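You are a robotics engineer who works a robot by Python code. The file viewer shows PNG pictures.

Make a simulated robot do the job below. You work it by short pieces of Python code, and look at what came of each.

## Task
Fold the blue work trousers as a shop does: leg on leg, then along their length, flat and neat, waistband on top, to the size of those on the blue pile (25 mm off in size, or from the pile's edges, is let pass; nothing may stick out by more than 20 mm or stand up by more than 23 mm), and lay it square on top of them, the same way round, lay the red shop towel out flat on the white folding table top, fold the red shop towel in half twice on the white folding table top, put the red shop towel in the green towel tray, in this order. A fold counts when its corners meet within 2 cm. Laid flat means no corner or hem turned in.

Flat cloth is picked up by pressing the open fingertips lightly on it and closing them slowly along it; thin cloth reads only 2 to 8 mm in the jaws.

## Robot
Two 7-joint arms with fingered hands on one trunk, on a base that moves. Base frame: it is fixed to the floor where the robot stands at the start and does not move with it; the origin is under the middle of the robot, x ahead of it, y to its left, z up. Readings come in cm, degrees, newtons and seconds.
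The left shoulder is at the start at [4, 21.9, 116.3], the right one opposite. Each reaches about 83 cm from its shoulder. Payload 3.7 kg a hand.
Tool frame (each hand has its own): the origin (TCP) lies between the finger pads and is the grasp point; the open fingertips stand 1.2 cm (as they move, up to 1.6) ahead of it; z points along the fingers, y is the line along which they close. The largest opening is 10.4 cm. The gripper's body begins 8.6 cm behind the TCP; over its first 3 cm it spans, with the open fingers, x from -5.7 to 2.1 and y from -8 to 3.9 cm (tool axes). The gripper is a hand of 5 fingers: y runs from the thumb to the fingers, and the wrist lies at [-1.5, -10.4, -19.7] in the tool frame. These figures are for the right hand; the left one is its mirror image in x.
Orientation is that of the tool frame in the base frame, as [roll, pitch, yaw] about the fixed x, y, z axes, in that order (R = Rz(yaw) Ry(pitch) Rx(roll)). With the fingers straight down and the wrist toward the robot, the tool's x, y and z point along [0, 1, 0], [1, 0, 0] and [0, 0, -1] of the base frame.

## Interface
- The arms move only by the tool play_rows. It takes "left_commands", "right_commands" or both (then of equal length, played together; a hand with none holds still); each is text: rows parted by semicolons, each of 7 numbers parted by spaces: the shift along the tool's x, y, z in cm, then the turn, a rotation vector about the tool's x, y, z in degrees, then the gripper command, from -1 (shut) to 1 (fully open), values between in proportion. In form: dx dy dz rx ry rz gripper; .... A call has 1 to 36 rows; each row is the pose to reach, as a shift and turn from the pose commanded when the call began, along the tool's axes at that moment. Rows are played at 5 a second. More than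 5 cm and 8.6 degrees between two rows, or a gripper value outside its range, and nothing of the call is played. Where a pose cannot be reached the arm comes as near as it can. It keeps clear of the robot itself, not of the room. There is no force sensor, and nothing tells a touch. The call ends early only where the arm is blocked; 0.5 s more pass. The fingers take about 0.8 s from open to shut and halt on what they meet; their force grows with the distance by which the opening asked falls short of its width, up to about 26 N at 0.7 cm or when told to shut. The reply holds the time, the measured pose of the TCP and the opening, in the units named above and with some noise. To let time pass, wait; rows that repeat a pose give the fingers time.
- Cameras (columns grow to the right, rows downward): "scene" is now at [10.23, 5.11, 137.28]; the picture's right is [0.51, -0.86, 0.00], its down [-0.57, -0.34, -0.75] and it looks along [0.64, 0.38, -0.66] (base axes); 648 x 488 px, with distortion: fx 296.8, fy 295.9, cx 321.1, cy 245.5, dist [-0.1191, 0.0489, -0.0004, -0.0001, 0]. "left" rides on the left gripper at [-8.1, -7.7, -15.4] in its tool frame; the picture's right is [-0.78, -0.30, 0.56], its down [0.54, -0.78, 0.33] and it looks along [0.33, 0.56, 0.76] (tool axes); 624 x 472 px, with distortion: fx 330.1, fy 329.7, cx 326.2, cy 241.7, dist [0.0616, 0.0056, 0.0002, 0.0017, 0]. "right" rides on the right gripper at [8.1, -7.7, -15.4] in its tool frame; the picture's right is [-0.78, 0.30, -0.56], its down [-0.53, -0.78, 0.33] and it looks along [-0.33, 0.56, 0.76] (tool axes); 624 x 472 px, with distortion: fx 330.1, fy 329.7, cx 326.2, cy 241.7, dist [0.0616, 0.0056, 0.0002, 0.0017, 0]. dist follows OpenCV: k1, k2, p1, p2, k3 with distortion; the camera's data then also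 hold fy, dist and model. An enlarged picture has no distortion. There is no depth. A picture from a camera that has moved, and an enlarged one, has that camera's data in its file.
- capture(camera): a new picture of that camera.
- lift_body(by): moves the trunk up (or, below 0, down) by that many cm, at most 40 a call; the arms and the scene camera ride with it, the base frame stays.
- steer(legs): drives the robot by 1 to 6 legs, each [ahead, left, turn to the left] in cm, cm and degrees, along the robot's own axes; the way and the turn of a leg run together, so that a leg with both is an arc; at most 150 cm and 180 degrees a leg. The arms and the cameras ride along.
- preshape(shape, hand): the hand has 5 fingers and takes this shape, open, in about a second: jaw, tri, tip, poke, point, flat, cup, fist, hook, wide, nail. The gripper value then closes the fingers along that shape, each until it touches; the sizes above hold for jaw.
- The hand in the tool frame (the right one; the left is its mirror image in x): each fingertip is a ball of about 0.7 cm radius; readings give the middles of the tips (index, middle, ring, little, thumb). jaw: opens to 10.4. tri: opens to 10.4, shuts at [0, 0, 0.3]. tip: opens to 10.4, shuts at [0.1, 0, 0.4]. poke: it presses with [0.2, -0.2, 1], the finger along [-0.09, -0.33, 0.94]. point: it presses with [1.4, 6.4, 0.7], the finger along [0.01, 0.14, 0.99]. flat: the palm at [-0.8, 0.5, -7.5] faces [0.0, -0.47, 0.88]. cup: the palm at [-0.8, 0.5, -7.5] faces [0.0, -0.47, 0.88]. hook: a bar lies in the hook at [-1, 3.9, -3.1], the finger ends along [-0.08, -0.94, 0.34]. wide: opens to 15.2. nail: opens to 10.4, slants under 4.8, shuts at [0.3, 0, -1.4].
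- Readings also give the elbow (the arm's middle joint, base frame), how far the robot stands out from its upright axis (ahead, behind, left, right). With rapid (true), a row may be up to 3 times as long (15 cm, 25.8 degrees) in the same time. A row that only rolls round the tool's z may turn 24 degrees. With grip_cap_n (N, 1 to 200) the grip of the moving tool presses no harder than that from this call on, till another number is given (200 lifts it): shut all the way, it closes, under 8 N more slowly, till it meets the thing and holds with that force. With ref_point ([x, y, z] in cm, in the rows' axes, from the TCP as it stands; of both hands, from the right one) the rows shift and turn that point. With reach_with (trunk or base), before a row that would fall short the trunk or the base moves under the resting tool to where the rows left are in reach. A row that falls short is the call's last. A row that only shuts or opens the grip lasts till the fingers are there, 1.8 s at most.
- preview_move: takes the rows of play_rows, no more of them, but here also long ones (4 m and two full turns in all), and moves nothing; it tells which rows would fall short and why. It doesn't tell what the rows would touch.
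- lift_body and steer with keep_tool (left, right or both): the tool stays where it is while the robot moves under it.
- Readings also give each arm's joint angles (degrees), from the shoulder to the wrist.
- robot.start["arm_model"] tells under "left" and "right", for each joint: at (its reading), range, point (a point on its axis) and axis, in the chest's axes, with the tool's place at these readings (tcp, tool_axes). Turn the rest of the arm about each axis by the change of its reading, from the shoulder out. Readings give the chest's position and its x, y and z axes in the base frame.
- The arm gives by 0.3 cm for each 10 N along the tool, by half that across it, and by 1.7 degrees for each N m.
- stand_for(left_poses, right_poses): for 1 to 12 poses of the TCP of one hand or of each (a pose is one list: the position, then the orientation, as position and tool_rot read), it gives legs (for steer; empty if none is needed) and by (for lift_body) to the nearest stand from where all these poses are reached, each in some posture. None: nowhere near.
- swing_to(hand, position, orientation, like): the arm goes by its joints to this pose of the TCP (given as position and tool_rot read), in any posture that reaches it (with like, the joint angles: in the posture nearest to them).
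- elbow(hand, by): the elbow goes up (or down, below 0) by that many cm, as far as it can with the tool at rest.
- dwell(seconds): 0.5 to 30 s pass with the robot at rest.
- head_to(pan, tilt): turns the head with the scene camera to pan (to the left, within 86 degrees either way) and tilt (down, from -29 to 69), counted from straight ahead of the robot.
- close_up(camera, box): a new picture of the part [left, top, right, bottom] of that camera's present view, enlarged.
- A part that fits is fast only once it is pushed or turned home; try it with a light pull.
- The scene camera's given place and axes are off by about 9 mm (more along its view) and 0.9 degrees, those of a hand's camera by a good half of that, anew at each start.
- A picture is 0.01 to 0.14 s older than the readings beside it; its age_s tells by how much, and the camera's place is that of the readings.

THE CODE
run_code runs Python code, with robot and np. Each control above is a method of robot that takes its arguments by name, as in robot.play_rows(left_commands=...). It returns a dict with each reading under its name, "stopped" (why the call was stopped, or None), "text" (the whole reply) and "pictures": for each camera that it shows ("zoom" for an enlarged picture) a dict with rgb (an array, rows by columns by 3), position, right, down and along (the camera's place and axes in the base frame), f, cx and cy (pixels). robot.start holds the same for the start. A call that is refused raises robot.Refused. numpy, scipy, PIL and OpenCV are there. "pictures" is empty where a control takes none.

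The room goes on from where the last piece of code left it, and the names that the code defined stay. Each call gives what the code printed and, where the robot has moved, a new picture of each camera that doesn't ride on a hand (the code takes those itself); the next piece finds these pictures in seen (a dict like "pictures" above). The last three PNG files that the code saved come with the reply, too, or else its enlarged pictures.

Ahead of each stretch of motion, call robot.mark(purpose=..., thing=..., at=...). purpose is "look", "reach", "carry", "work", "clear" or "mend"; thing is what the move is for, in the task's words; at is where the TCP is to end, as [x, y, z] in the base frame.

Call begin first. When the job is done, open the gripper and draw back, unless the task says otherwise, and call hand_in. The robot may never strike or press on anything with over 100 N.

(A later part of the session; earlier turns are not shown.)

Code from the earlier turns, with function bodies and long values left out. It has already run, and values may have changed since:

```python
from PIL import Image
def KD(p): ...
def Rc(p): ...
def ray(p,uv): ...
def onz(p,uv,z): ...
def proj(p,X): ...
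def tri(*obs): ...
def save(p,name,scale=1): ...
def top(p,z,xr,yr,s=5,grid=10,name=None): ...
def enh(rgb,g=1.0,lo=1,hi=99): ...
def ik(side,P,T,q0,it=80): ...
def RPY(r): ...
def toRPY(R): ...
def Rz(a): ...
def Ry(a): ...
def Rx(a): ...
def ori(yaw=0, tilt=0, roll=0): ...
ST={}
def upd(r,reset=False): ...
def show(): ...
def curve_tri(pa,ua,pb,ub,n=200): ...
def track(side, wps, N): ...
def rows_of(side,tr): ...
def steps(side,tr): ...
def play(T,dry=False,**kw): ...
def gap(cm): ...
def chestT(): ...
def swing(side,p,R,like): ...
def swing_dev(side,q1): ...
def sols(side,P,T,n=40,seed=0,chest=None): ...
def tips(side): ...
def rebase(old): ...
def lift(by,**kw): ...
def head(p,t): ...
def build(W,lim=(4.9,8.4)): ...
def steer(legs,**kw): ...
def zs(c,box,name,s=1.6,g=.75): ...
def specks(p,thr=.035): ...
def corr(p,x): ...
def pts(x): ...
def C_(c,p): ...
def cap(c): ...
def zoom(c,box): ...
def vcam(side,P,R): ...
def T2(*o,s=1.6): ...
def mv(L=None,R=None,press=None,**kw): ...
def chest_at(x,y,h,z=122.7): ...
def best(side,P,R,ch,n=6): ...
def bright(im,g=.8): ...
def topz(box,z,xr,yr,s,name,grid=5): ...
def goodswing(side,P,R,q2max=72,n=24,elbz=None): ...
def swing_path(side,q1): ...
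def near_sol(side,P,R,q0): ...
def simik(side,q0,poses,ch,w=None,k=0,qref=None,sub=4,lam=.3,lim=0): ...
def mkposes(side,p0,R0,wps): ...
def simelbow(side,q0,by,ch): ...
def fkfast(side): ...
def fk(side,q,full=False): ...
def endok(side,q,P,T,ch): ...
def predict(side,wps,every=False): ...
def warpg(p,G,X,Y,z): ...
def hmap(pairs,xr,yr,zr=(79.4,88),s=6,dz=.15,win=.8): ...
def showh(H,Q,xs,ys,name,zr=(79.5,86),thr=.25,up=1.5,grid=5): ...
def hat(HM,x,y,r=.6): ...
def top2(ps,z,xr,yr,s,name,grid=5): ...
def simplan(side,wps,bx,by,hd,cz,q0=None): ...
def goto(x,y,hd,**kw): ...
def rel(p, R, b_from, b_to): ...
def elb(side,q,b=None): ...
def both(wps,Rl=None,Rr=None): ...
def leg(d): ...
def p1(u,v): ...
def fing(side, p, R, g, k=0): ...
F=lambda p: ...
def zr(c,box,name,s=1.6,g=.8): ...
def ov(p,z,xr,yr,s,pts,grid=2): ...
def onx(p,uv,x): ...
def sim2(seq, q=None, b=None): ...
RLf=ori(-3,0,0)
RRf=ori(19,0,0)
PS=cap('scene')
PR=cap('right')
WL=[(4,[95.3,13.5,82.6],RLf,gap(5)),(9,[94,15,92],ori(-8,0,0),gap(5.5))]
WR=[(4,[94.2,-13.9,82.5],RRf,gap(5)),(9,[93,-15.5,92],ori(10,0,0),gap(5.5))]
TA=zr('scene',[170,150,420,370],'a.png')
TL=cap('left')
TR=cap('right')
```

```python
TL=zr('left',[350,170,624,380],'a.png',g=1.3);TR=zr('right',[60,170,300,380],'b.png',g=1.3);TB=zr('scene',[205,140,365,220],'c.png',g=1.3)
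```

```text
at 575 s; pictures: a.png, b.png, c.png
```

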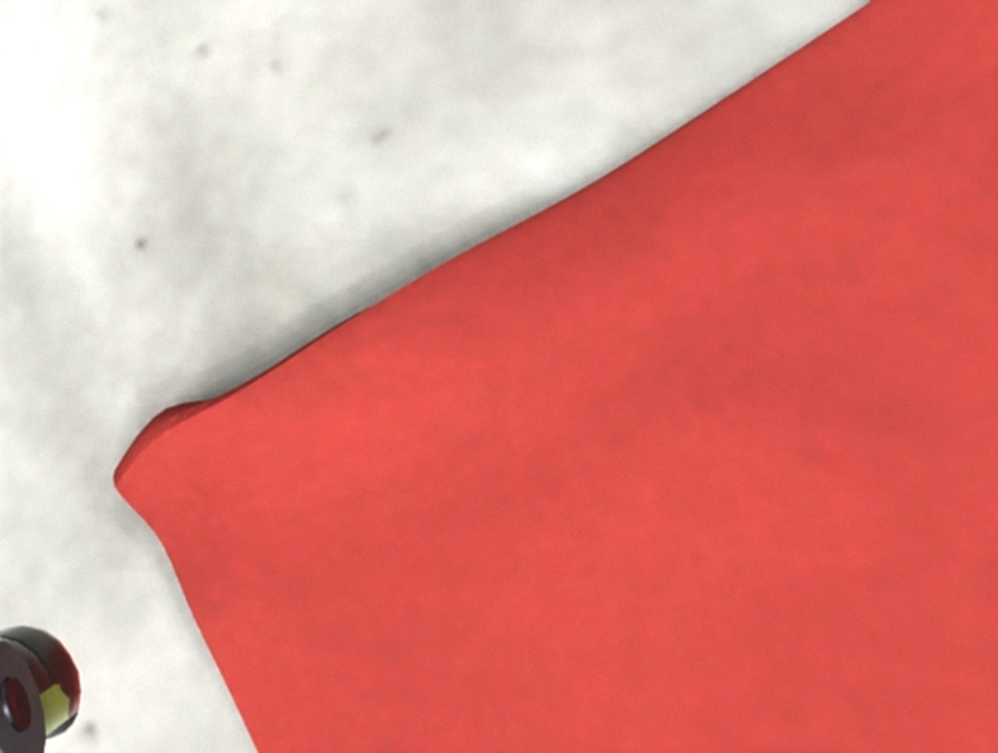

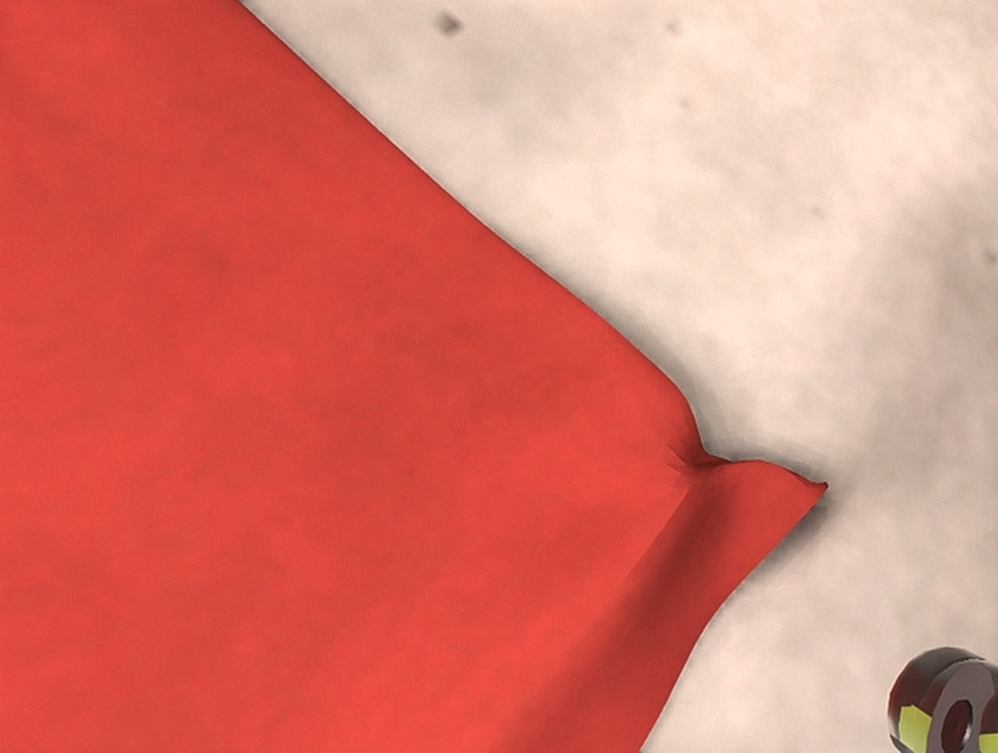

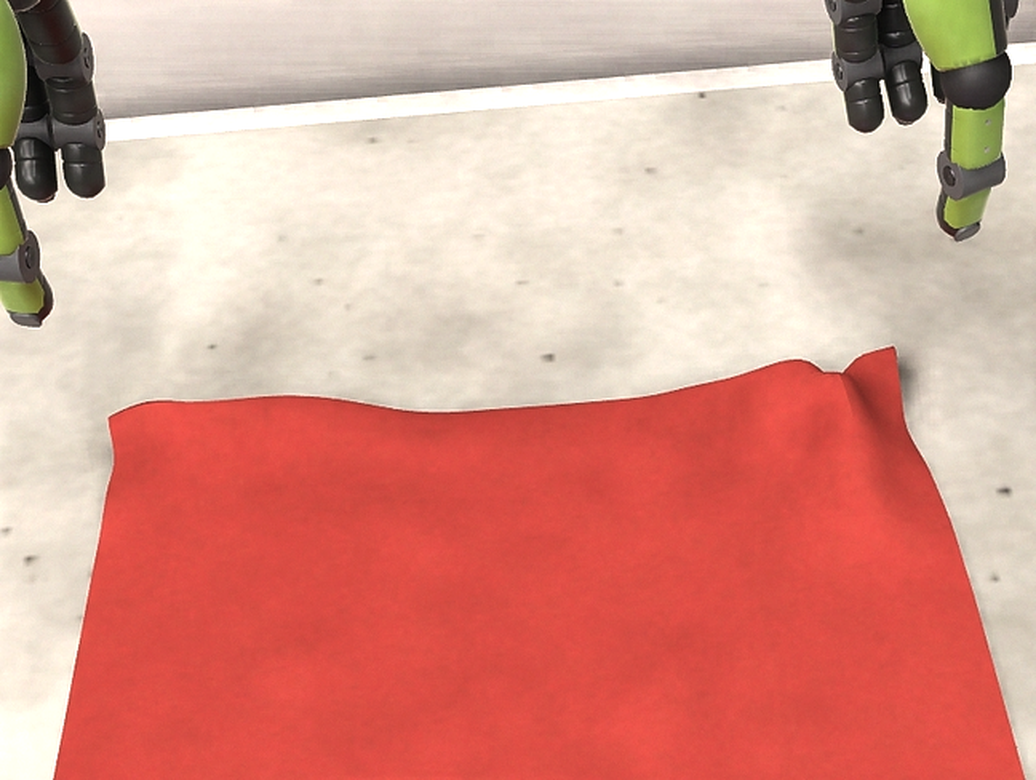

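```python
print('left corner',T2((TB,109,417),(TL,116,484)))
print('right corner',T2((TB,894,347),(TR,827,485)),'pleat',T2((TB,843,374),(TR,693,483)))
ims=[]
for p,yr in((TL,(2,20)),(TR,(-19,-1))):
    q=dict(p);q['rgb']=np.clip(p['rgb'].astype('f4')*1.4,0,255).astype('u1');ims.append(top(q,80.2,(86,102),yr,28,2))
q=dict(TB);q['rgb']=np.clip(TB['rgb'].astype('f4')*1.4,0,255).astype('u1')
b=[top(q,80.2,(86,102),yr,28,2) for yr in((2,20),(-19,-1))]
save(np.vstack([np.hstack(ims),np.hstack(b)]),'a.png');print(TL['position'],TR['position'],TB['position'])
```

```text
left corner (array([96.7, 15.6, 81.4]), [0.05, 0.05])
right corner (array([ 96.1, -15.9,  80.6]), [0.0, 0.0]) pleat (array([ 93.7, -13.1,  81.6]), [0.1, 0.1])
[ 85.15   7.77 107.57] [ 83.66  -8.37 107.25] [ 35.41   0.4  129.62]
at 575 s; pictures: a.png
```

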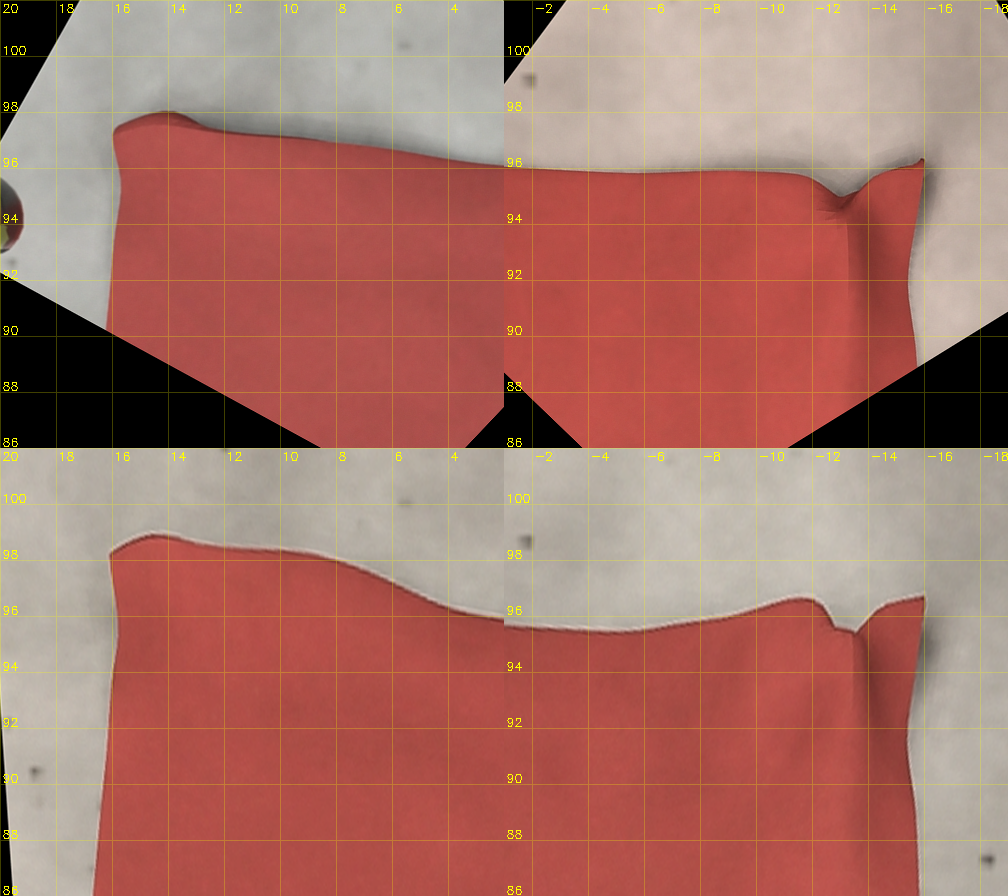

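```python
RLf=ori(-4,0,0);RRf=ori(2,0,0);g=gap(.8)
WL=[(5,[92.9,13.2,83.5],RLf,g),(7,[92.8,13.2,81.0],RLf,g),(12,[90.3,13.6,81.0],RLf,g),(13,[90.3,13.6,81.0],RLf,g),(15,[90.6,13.6,84],RLf,g),(19,[93,14,89],RLf,gap(5))]
WR=[(5,[93.6,-15.3,83.5],RRf,g),(7,[93.6,-15.3,81.0],RRf,g),(12,[93.3,-17.1,81.0],RRf,g),(13,[93.3,-17.1,81.0],RRf,g),(15,[93.3,-17.1,84],RRf,g),(19,[92.5,-15.5,89],RRf,gap(5))]
robot.mark(purpose='work',thing='red shop towel',at=[93.3,-17.1,81])
mv(L=WL,R=WR);show()
TA=zr('scene',[170,150,420,370],'a.png',g=1.2);top(TA,80.1,(45,105),(-25,25),14,5,'b.png')
TL=zoom('left',[320,170,624,400]);TR=zoom('right',[30,170,330,400]);save(np.hstack([TL['rgb'],TR['rgb']]),'c.png')
```

```text
left [92.87, 14.15, 89.07] [-180.0, -0.3, 86.0] gap 4.79 q [85.9, 27.3, -84.2, 69.8, 59.0, -65.3, 46.6] elb [60.33, 36.0, 107.81] cmd [93. 14. 89.]
right [92.56, -15.54, 89.18] [-179.9, 0.1, 91.8] gap 4.81 q [93.9, 25.6, -98.9, 64.7, 72.1, -55.4, 42.3] elb [56.92, -32.97, 111.57] cmd [ 92.5 -15.5  89. ]
t 578.8 base [25.19, 2.99, -2.9] chest [25.62, 2.85, 109.78] stopped None
at 579 s; pictures: scene, a.png, b.png, c.png
```

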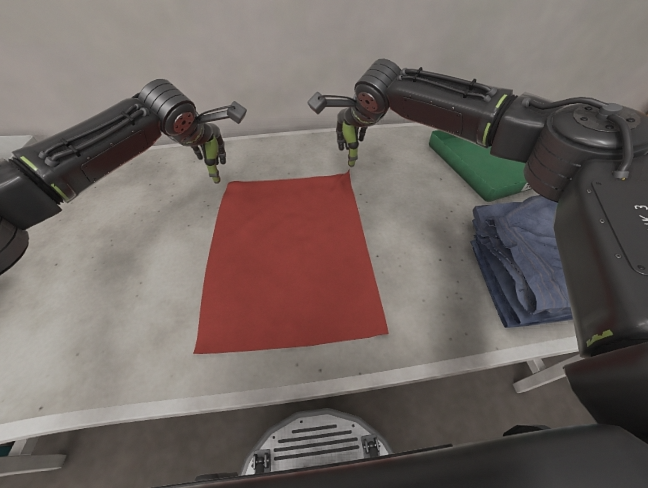

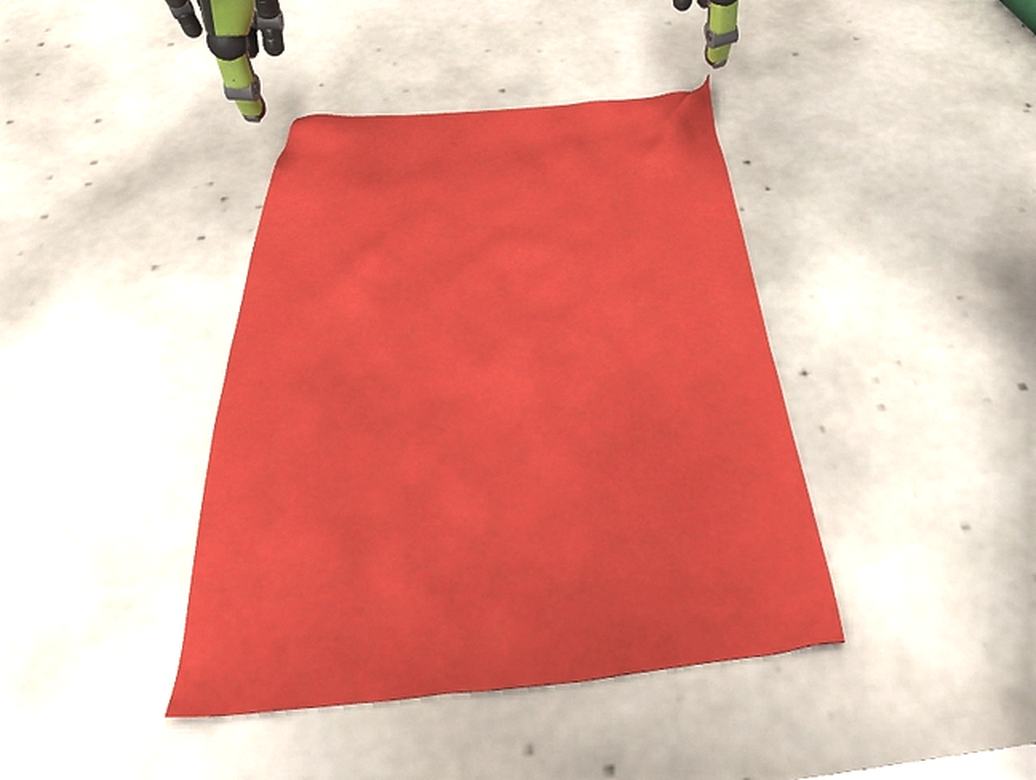

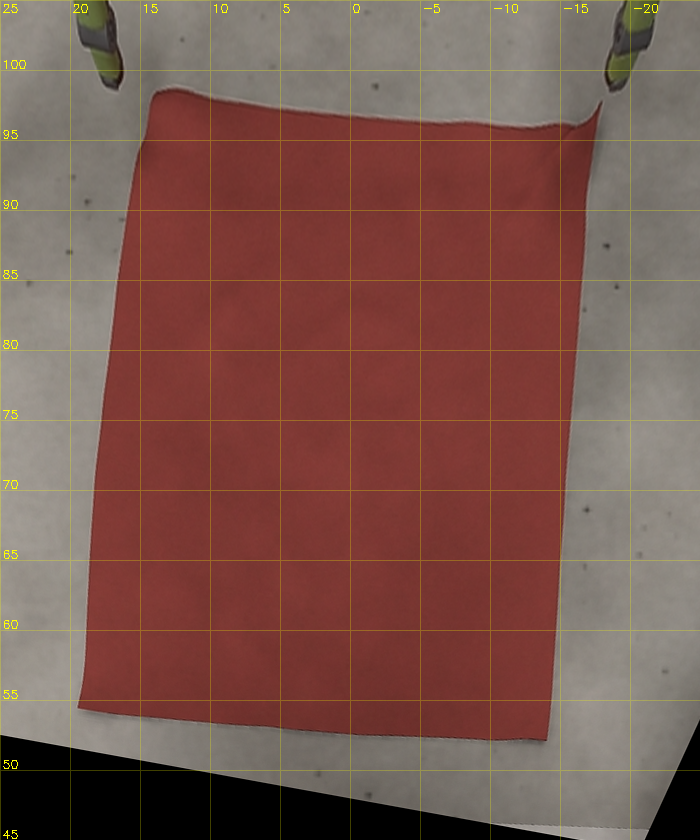

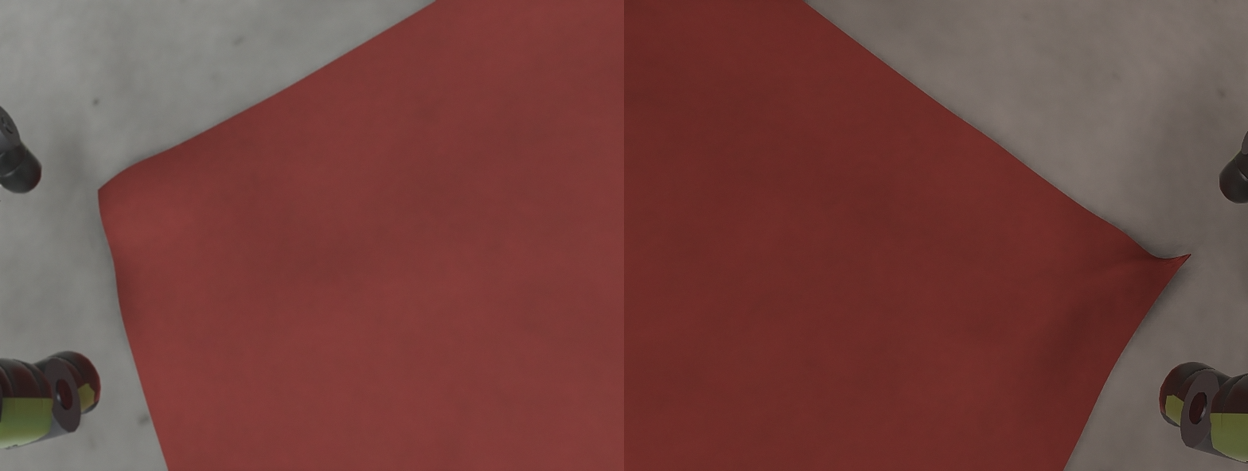

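```python
show()
```

```text
left [92.87, 14.15, 89.07] [-180.0, -0.3, 86.0] gap 4.79 q [85.9, 27.3, -84.2, 69.8, 59.0, -65.3, 46.6] elb [60.33, 36.0, 107.81] cmd [93. 14. 89.]
right [92.56, -15.54, 89.18] [-179.9, 0.1, 91.8] gap 4.81 q [93.9, 25.6, -98.9, 64.7, 72.1, -55.4, 42.3] elb [56.92, -32.97, 111.57] cmd [ 92.5 -15.5  89. ]
t 578.8 base [25.19, 2.99, -2.9] chest [25.62, 2.85, 109.78] stopped None
at 579 s; pictures: none, as the robot has not moved
```

```python
A=cap('scene');PL=cap('left');PR=cap('right')
save(A,'a.png',1.6)
im=top(A,80.1,(42,108),(-30,34),12,5,'t.png')
Image.fromarray(np.hstack([PL['rgb'],PR['rgb']])).save('h.png')
```

```text
at 579 s; pictures: a.png, t.png, h.png
```

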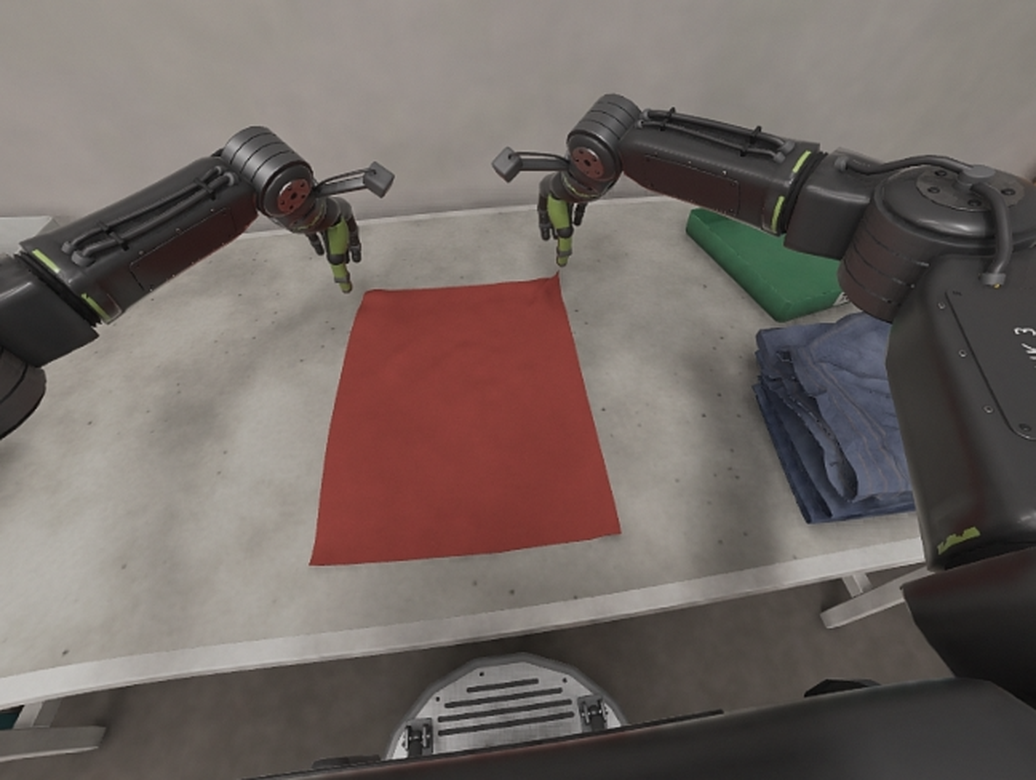

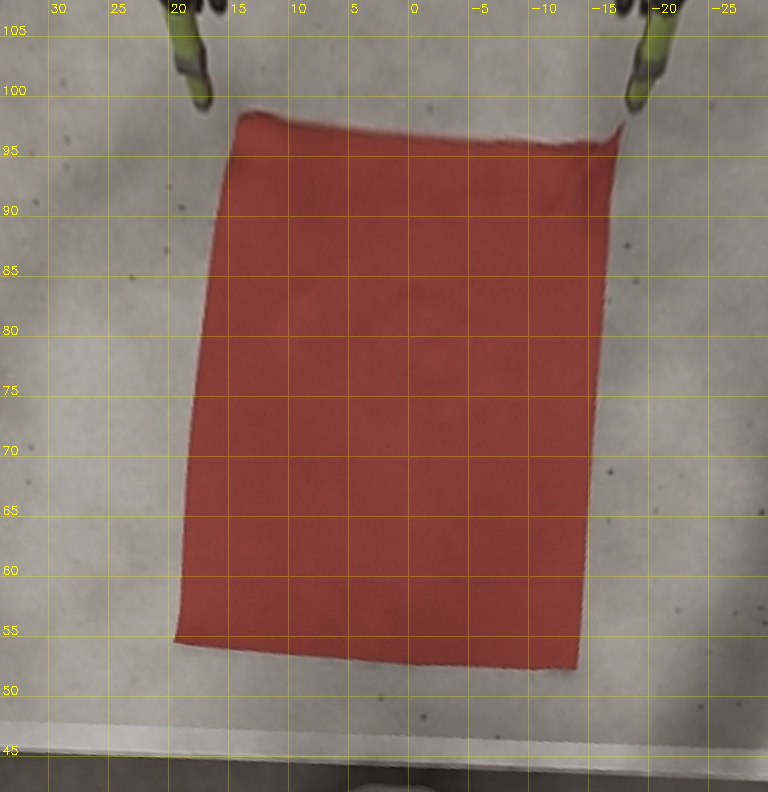

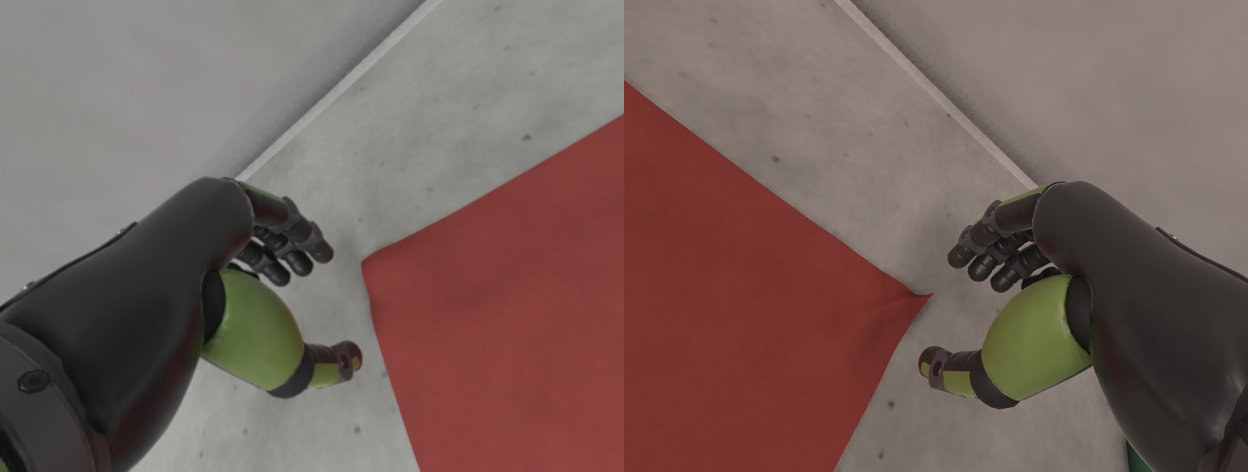

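```python
ZA=zr('scene',[210,140,370,220],'za.png')
ZL=zr('left',[310,190,470,350],'zl.png')
ZR=zr('right',[190,220,350,380],'zr.png')
```

```text
at 579 s; pictures: za.png, zl.png, zr.png
```

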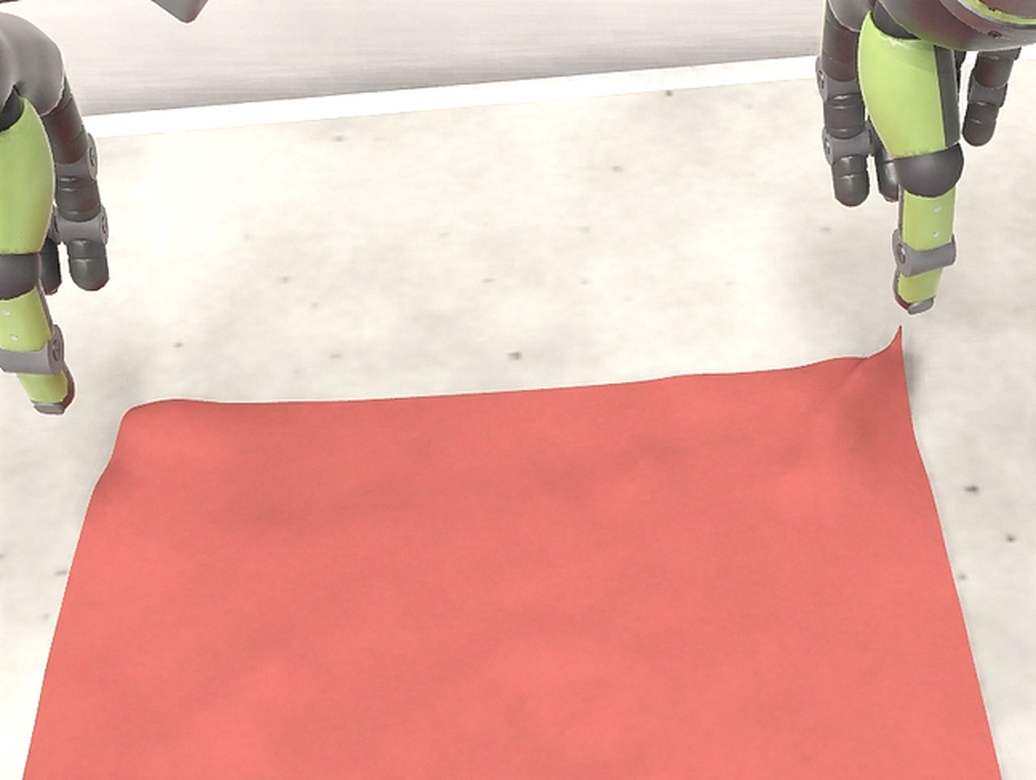

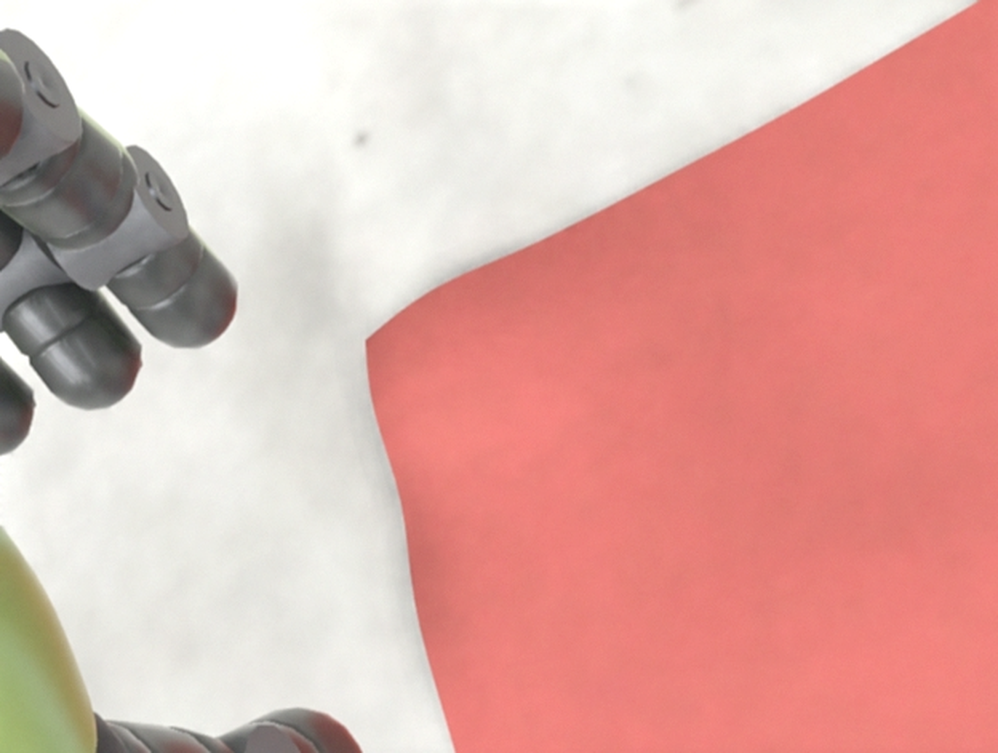

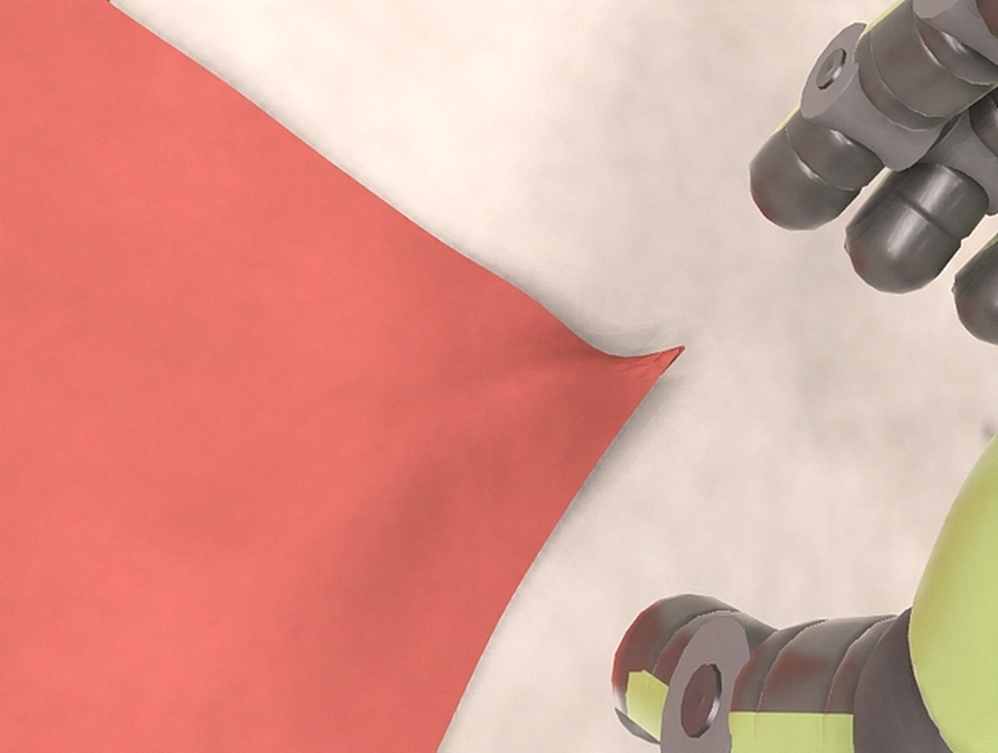

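```python
print('FL',T2((ZA,128,411),(ZL,366,342)))
print('FR',T2((ZA,901,326),(ZR,684,346)))
for z in (80.1,80.5,81,81.5):
    print(z,onz(ZL,(366/1.6,342/1.6),z) if True else None, onz(ZR,(684/1.6,346/1.6),z))
print(tips('left').round(1),tips('right').round(1))
```

```text
FL (array([99. , 14.1, 79.5]), [0.02, 0.02])
FR (array([ 96.6, -17.7,  81. ]), [0.06, 0.06])
80.1 [98.61 13.91 80.1 ] [ 97.09 -18.14  80.1 ]
80.5 [98.38 13.79 80.5 ] [ 96.88 -17.96  80.5 ]
81 [98.08 13.64 81.  ] [ 96.62 -17.74  81.  ]
81.5 [97.79 13.48 81.5 ] [ 96.35 -17.52  81.5 ]
[[96.  13.3 88.6]
 [96.1 15.  88.7]
 [96.2 16.8 89.1]
 [96.6 18.2 90.3]
 [89.6 14.3 88.7]] [[ 95.8 -14.9  88.8]
 [ 95.8 -16.5  88.8]
 [ 95.9 -18.3  89.2]
 [ 96.1 -19.5  90.4]
 [ 89.2 -15.6  88.9]]
at 579 s; pictures: none, as the robot has not moved
```

```python
U=Rz(-4)@np.array([1.,0,0]);V=Rz(-4)@np.array([0,1.,0]);Zv=np.array([0,0,1.])
Rg=ori(-4,-.7,0)
gL=np.array([96.3,12.7,80.8]);gR=np.array([93.9,-14.5,80.8])
pts=np.vstack([fing('left',gL,Rg,5.2),fing('right',gR,Rg,5.2)]) if True else None
print(pts.round(1))
im=np.hstack([ov(PL,80.2,(84,104),(4,24),24,pts),ov(PR,80.2,(84,104),(-26,-6),24,pts)]);Image.fromarray(im).save('o.png')
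hL=gL-2.6*U;hR=gR-2.6*U
b0=np.array((*ST['robot x, y, heading'],ST['chest position'][2]))
def arc(h): return [(5,h+Zv*0,Rg,None),(10,h-3*U+Zv*4.5,ori(-4,3),None),(15,h-9.5*U+Zv*11,ori(-4,12),None)]
q=sim2([('arm',arc(hL),arc(hR))])
b1=b0+np.r_[-16*U[:2],0,0]
eL=np.array([54.4,19.4,82.])+5.3*U-2.6*V;eR=np.array([52.2,-14,82.])+5.3*U+2.5*V
for tl in (20,30,40):
    print(tl);q2=sim2([('base',b1),('arm',[(10,eL,ori(-4,tl),None)],[(10,eR,ori(-4,tl),None)]),('arm',[(6,eL-9*U+Zv*5,ori(-4,tl-10),None)],[(6,eR-9*U+Zv*5,ori(-4,tl-10),None)])],dict(q))
```

```text
[[ 93.   12.7  81.2]
 [ 90.6 -14.   81.2]]
left 0.0 39 [ 85  41 -85 105  42 -72  70] q2max 41.0 elb [ 56.6  42.4 108. ]
right 0.0 37 [  98   39 -102  107   45  -68   82] q2max 39.0 elb [ 53.  -39.1 113. ]
20
left 0.0 19 [ 69  49 -93 125  10 -74  89] q2max 49.0 elb [ 36.5  47.1 101.9]
right 0.0 19 [  84   42 -111  125   13  -78  103] q2max 42.0 elb [ 35.9 -39.3 106.5]
left 0.0 2 [ 75  54 -88 142  30 -88  88] q2max 54.0 elb [ 35.4  49.  104.8]
right 0.0 3 [  91   45 -105  141   33  -89  102] q2max 45.0 elb [ 35.  -40.5 109.7]
30
left 0.0 18 [ 64  50 -96 126  -8 -76  95] q2max 50.0 elb [ 35.3  47.5 100.2]
right 0.0 18 [  79   42 -114  126   -4  -84  108] q2max 42.0 elb [ 35.5 -39.3 104.2]
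left 1.2 0 [ 69  54 -91 144  11 -91  91] q2max 54.0 elb [ 34.7  49.  102.7]
right 0.7 0 [  85   44 -108  144   16  -96  105] q2max 44.0 elb [ 35.3 -40.1 107.1]
40
left 0.0 19 [ 59  49 -98 125 -25 -78 101] q2max 49.0 elb [34.7 47.2 98.3]
right 0.0 19 [  75   40 -117  125  -19  -89  112] q2max 42.0 elb [ 35.7 -38.5 102.3]
left 2.2 0 [ 62  54 -95 144  -9 -92  92] q2max 54.0 elb [ 33.6  49.1 100.3]
right 1.5 0 [  79   43 -112  144   -3 -103  106] q2max 43.0 elb [ 35.2 -39.7 104.4]
at 579 s; pictures: o.png
```

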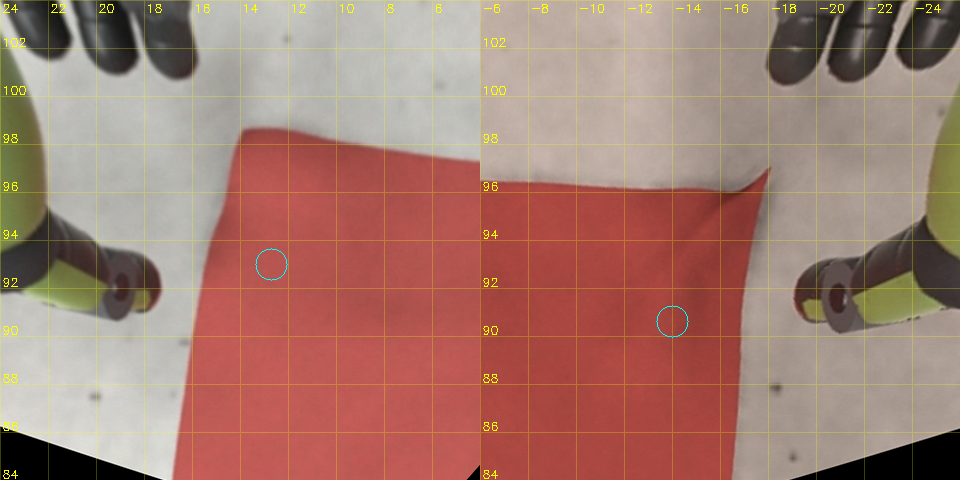

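```python
upd(robot.dwell(seconds=1.5))
gL=np.array([96.3,12.8,80.8]);gR=np.array([94.0,-14.7,80.8])
robot.mark(purpose='reach',thing='far corners of the red shop towel',at=list(gL))
def dn(g): return [(4,g+[0,0,3.2],Rg,gap(5.2)),(6,g+[0,0,1.0],None,None),(8,g,None,None)]
r=mv(dn(gL),dn(gR),press=True)
show();print(tips('left').round(1),tips('right').round(1))
ZL=zr('left',[290,220,430,380],'zl.png',1.2);ZR=zr('right',[200,220,340,380],'zr.png',1.2)
```

```text
left [96.38, 12.59, 81.22] [-179.6, 0.5, 86.1] gap 5.19 q [78.5, 17.2, -83.9, 49.9, 57.5, -54.5, 40.0] elb [61.07, 30.12, 103.81] cmd [96.3 12.8 80.8]
right [94.02, -14.58, 81.25] [-179.7, -0.1, 86.1] gap 5.16 q [85.9, 18.7, -101.5, 54.3, 66.8, -49.6, 49.2] elb [58.23, -29.21, 107.53] cmd [ 94.  -14.7  80.8]
t 582.3 base [25.18, 2.99, -2.9] chest [25.46, 2.88, 109.77] stopped None
[[ 99.5  11.8  80.8]
 [ 99.8  13.4  80.7]
 [100.   15.1  81.2]
 [100.2  16.7  82.4]
 [ 93.   12.9  81. ]] [[ 97.3 -14.2  80.8]
 [ 97.2 -15.9  80.8]
 [ 97.1 -17.6  81.2]
 [ 97.3 -19.   82.4]
 [ 90.7 -14.4  81. ]]
at 582 s; pictures: scene, zl.png, zr.png
```

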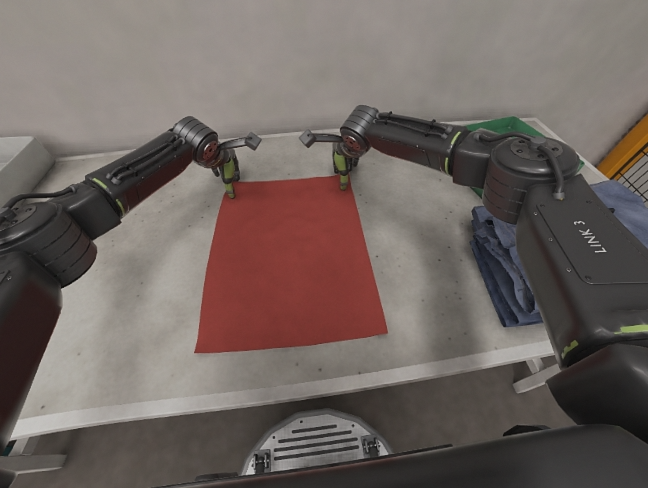

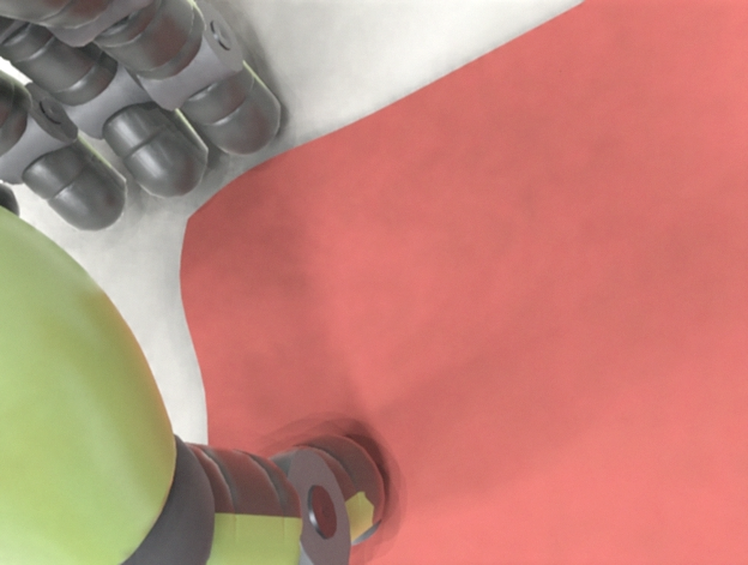

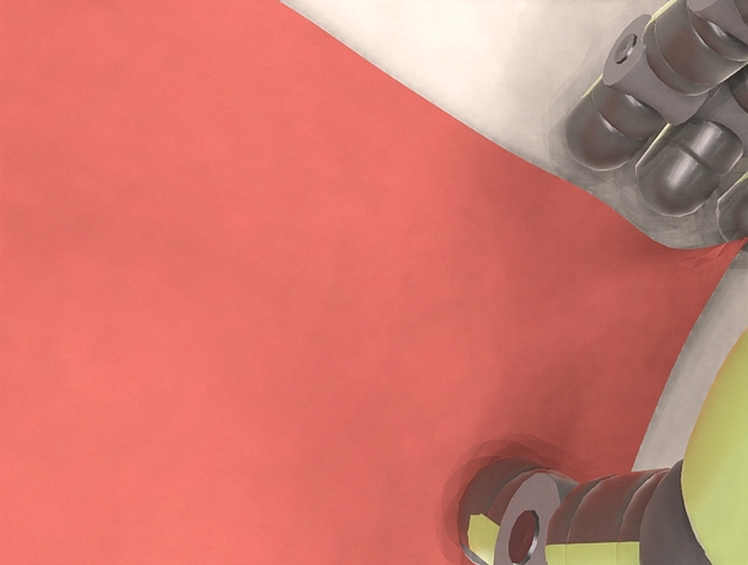

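```python
robot.mark(purpose='reach',thing='far corners of the red shop towel',at=list(gL-1.8*U))
def cl(g): return [(k,g-U*1.8*k/6,Rg,gap(5.2-3.6*k/6)) for k in range(1,7)]
r=mv(cl(gL),cl(gR),press=True)
show();print(tips('left').round(1),tips('right').round(1))
ZL=zr('left',[290,220,430,380],'zl.png',1.2);ZR=zr('right',[200,220,340,380],'zr.png',1.2)
```

```text
left [94.56, 12.76, 81.13] [-179.9, 0.4, 86.0] gap 1.37 q [79.0, 21.4, -86.3, 58.9, 56.0, -55.7, 46.0] elb [60.62, 32.36, 104.13] cmd [94.5  12.93 80.8 ]
right [92.36, -14.4, 81.14] [179.9, -0.2, 86.1] gap 1.24 q [86.6, 21.8, -102.1, 62.0, 63.1, -50.9, 55.0] elb [57.83, -30.95, 107.8] cmd [ 92.2  -14.57  80.8 ]
t 584.0 base [25.19, 2.98, -2.9] chest [25.57, 2.9, 109.85] stopped None
[[95.9 12.  80.9]
 [95.7 13.8 81. ]
 [95.8 15.5 81. ]
 [96.1 16.9 82.4]
 [94.4 12.5 81.3]] [[ 93.7 -14.   80.7]
 [ 93.4 -15.6  81. ]
 [ 93.2 -17.3  81.1]
 [ 93.2 -18.7  82.3]
 [ 92.2 -14.2  81.3]]
at 585 s; pictures: scene, zl.png, zr.png
```

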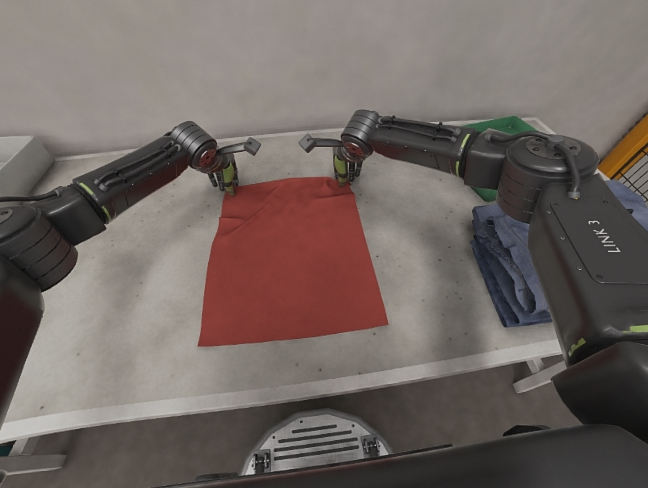

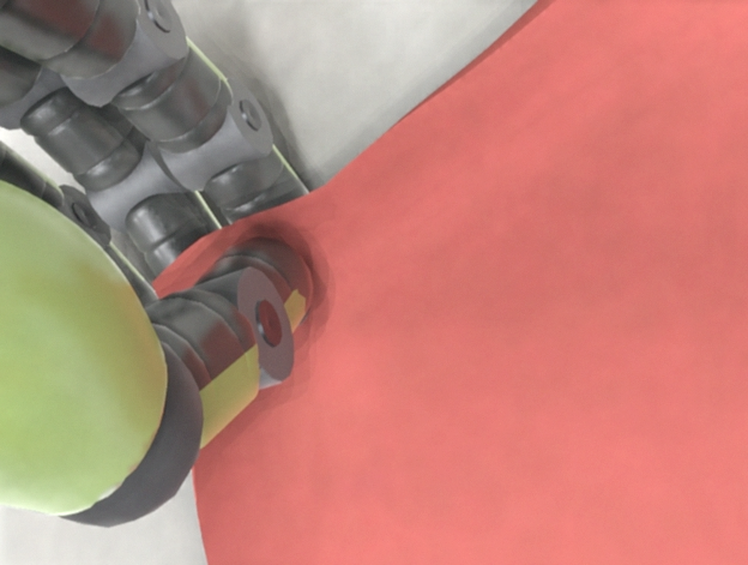

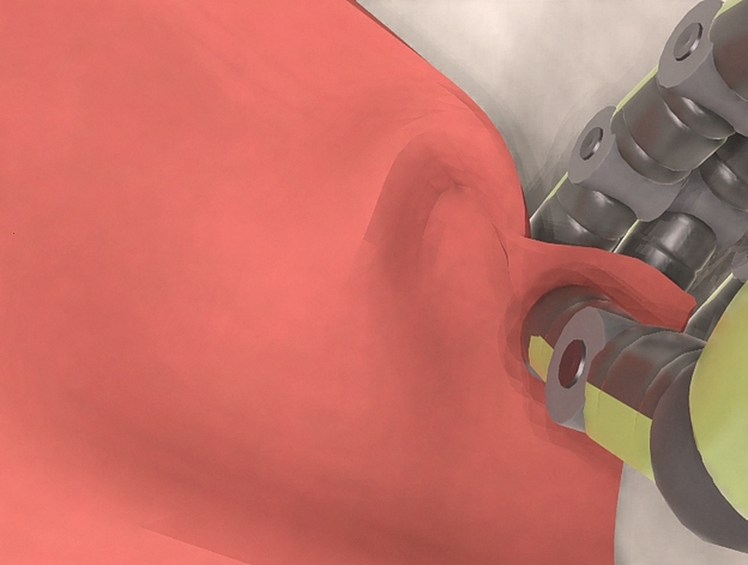

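```python
A=cap('scene');PL=cap('left');PR=cap('right')
im=top(A,80.1,(42,108),(-30,34),12,5,'t.png')
Image.fromarray(np.hstack([PL['rgb'],PR['rgb']])).save('h.png')
ZA=zr('scene',[200,150,380,250],'za.png')
```

```text
at 585 s; pictures: t.png, h.png, za.png
```

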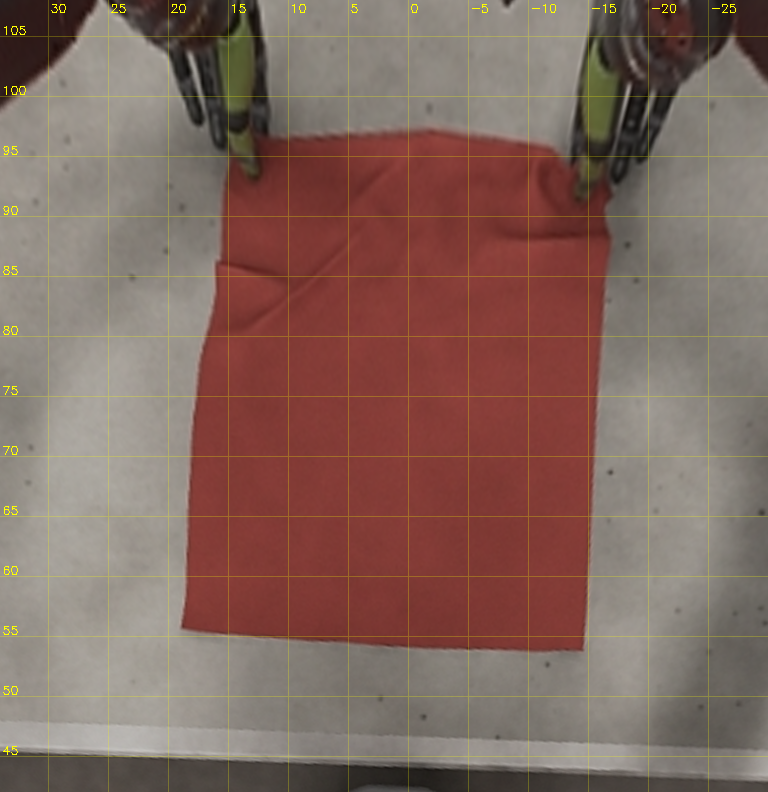

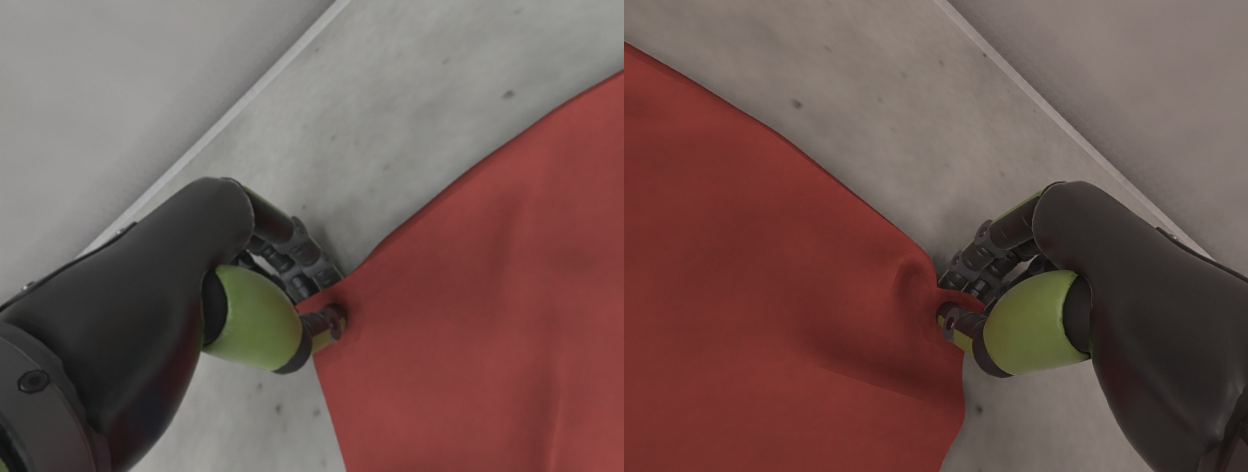

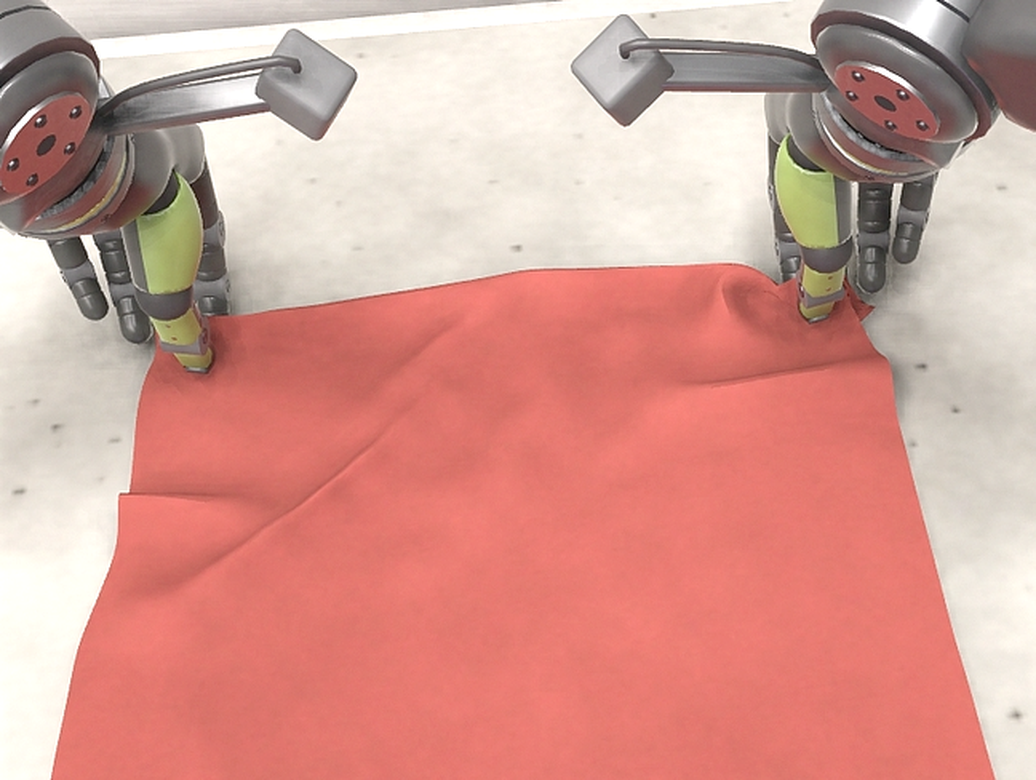

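```python
hL=gL-1.8*U;hR=gR-1.8*U
r=mv([(3,hL-[0,0,.1],Rg,-1)],[(3,hR-[0,0,.1],Rg,-1)],press=True,grip_cap_n=16)
print(ST['left_finger_gap'],ST['right_finger_gap'],tips('left').round(1),tips('right').round(1))
robot.mark(purpose='work',thing='first fold of the red shop towel',at=[60,16.5,82.5])
r=mv([(5,hL-2*U+Zv*4.2,ori(-4,3),-1)],[(5,hR-2*U+Zv*4.2,ori(-4,3),-1)])
show()
ZL=zr('left',[270,200,470,400],'zl.png',1.2);ZR=zr('right',[160,200,360,400],'zr.png',1.2)
```

```text
0.65 0.76 [[95.3 12.2 80.8]
 [95.3 13.8 80.9]
 [95.2 15.6 81. ]
 [95.5 17.1 82.3]
 [93.9 12.8 81. ]] [[ 93.2 -13.9  80.9]
 [ 93.1 -15.4  80.9]
 [ 92.7 -17.2  81.2]
 [ 92.8 -18.5  82.4]
 [ 91.8 -14.4  81.2]]
left [92.54, 13.11, 84.83] [177.3, 0.5, 86.0] gap 0.41 q [81.4, 27.4, -85.5, 72.6, 52.1, -60.8, 52.9] elb [60.12, 35.63, 105.6] cmd [92.51 13.07 85.  ]
right [90.13, -14.36, 84.93] [176.8, -0.2, 86.0] gap 0.44 q [92.0, 27.8, -103.7, 76.2, 58.5, -54.7, 63.9] elb [56.38, -33.95, 110.22] cmd [ 90.21 -14.43  85.  ]
t 587.5 base [25.18, 2.98, -2.9] chest [25.75, 2.78, 109.46] stopped None
at 588 s; pictures: scene, zl.png, zr.png
```

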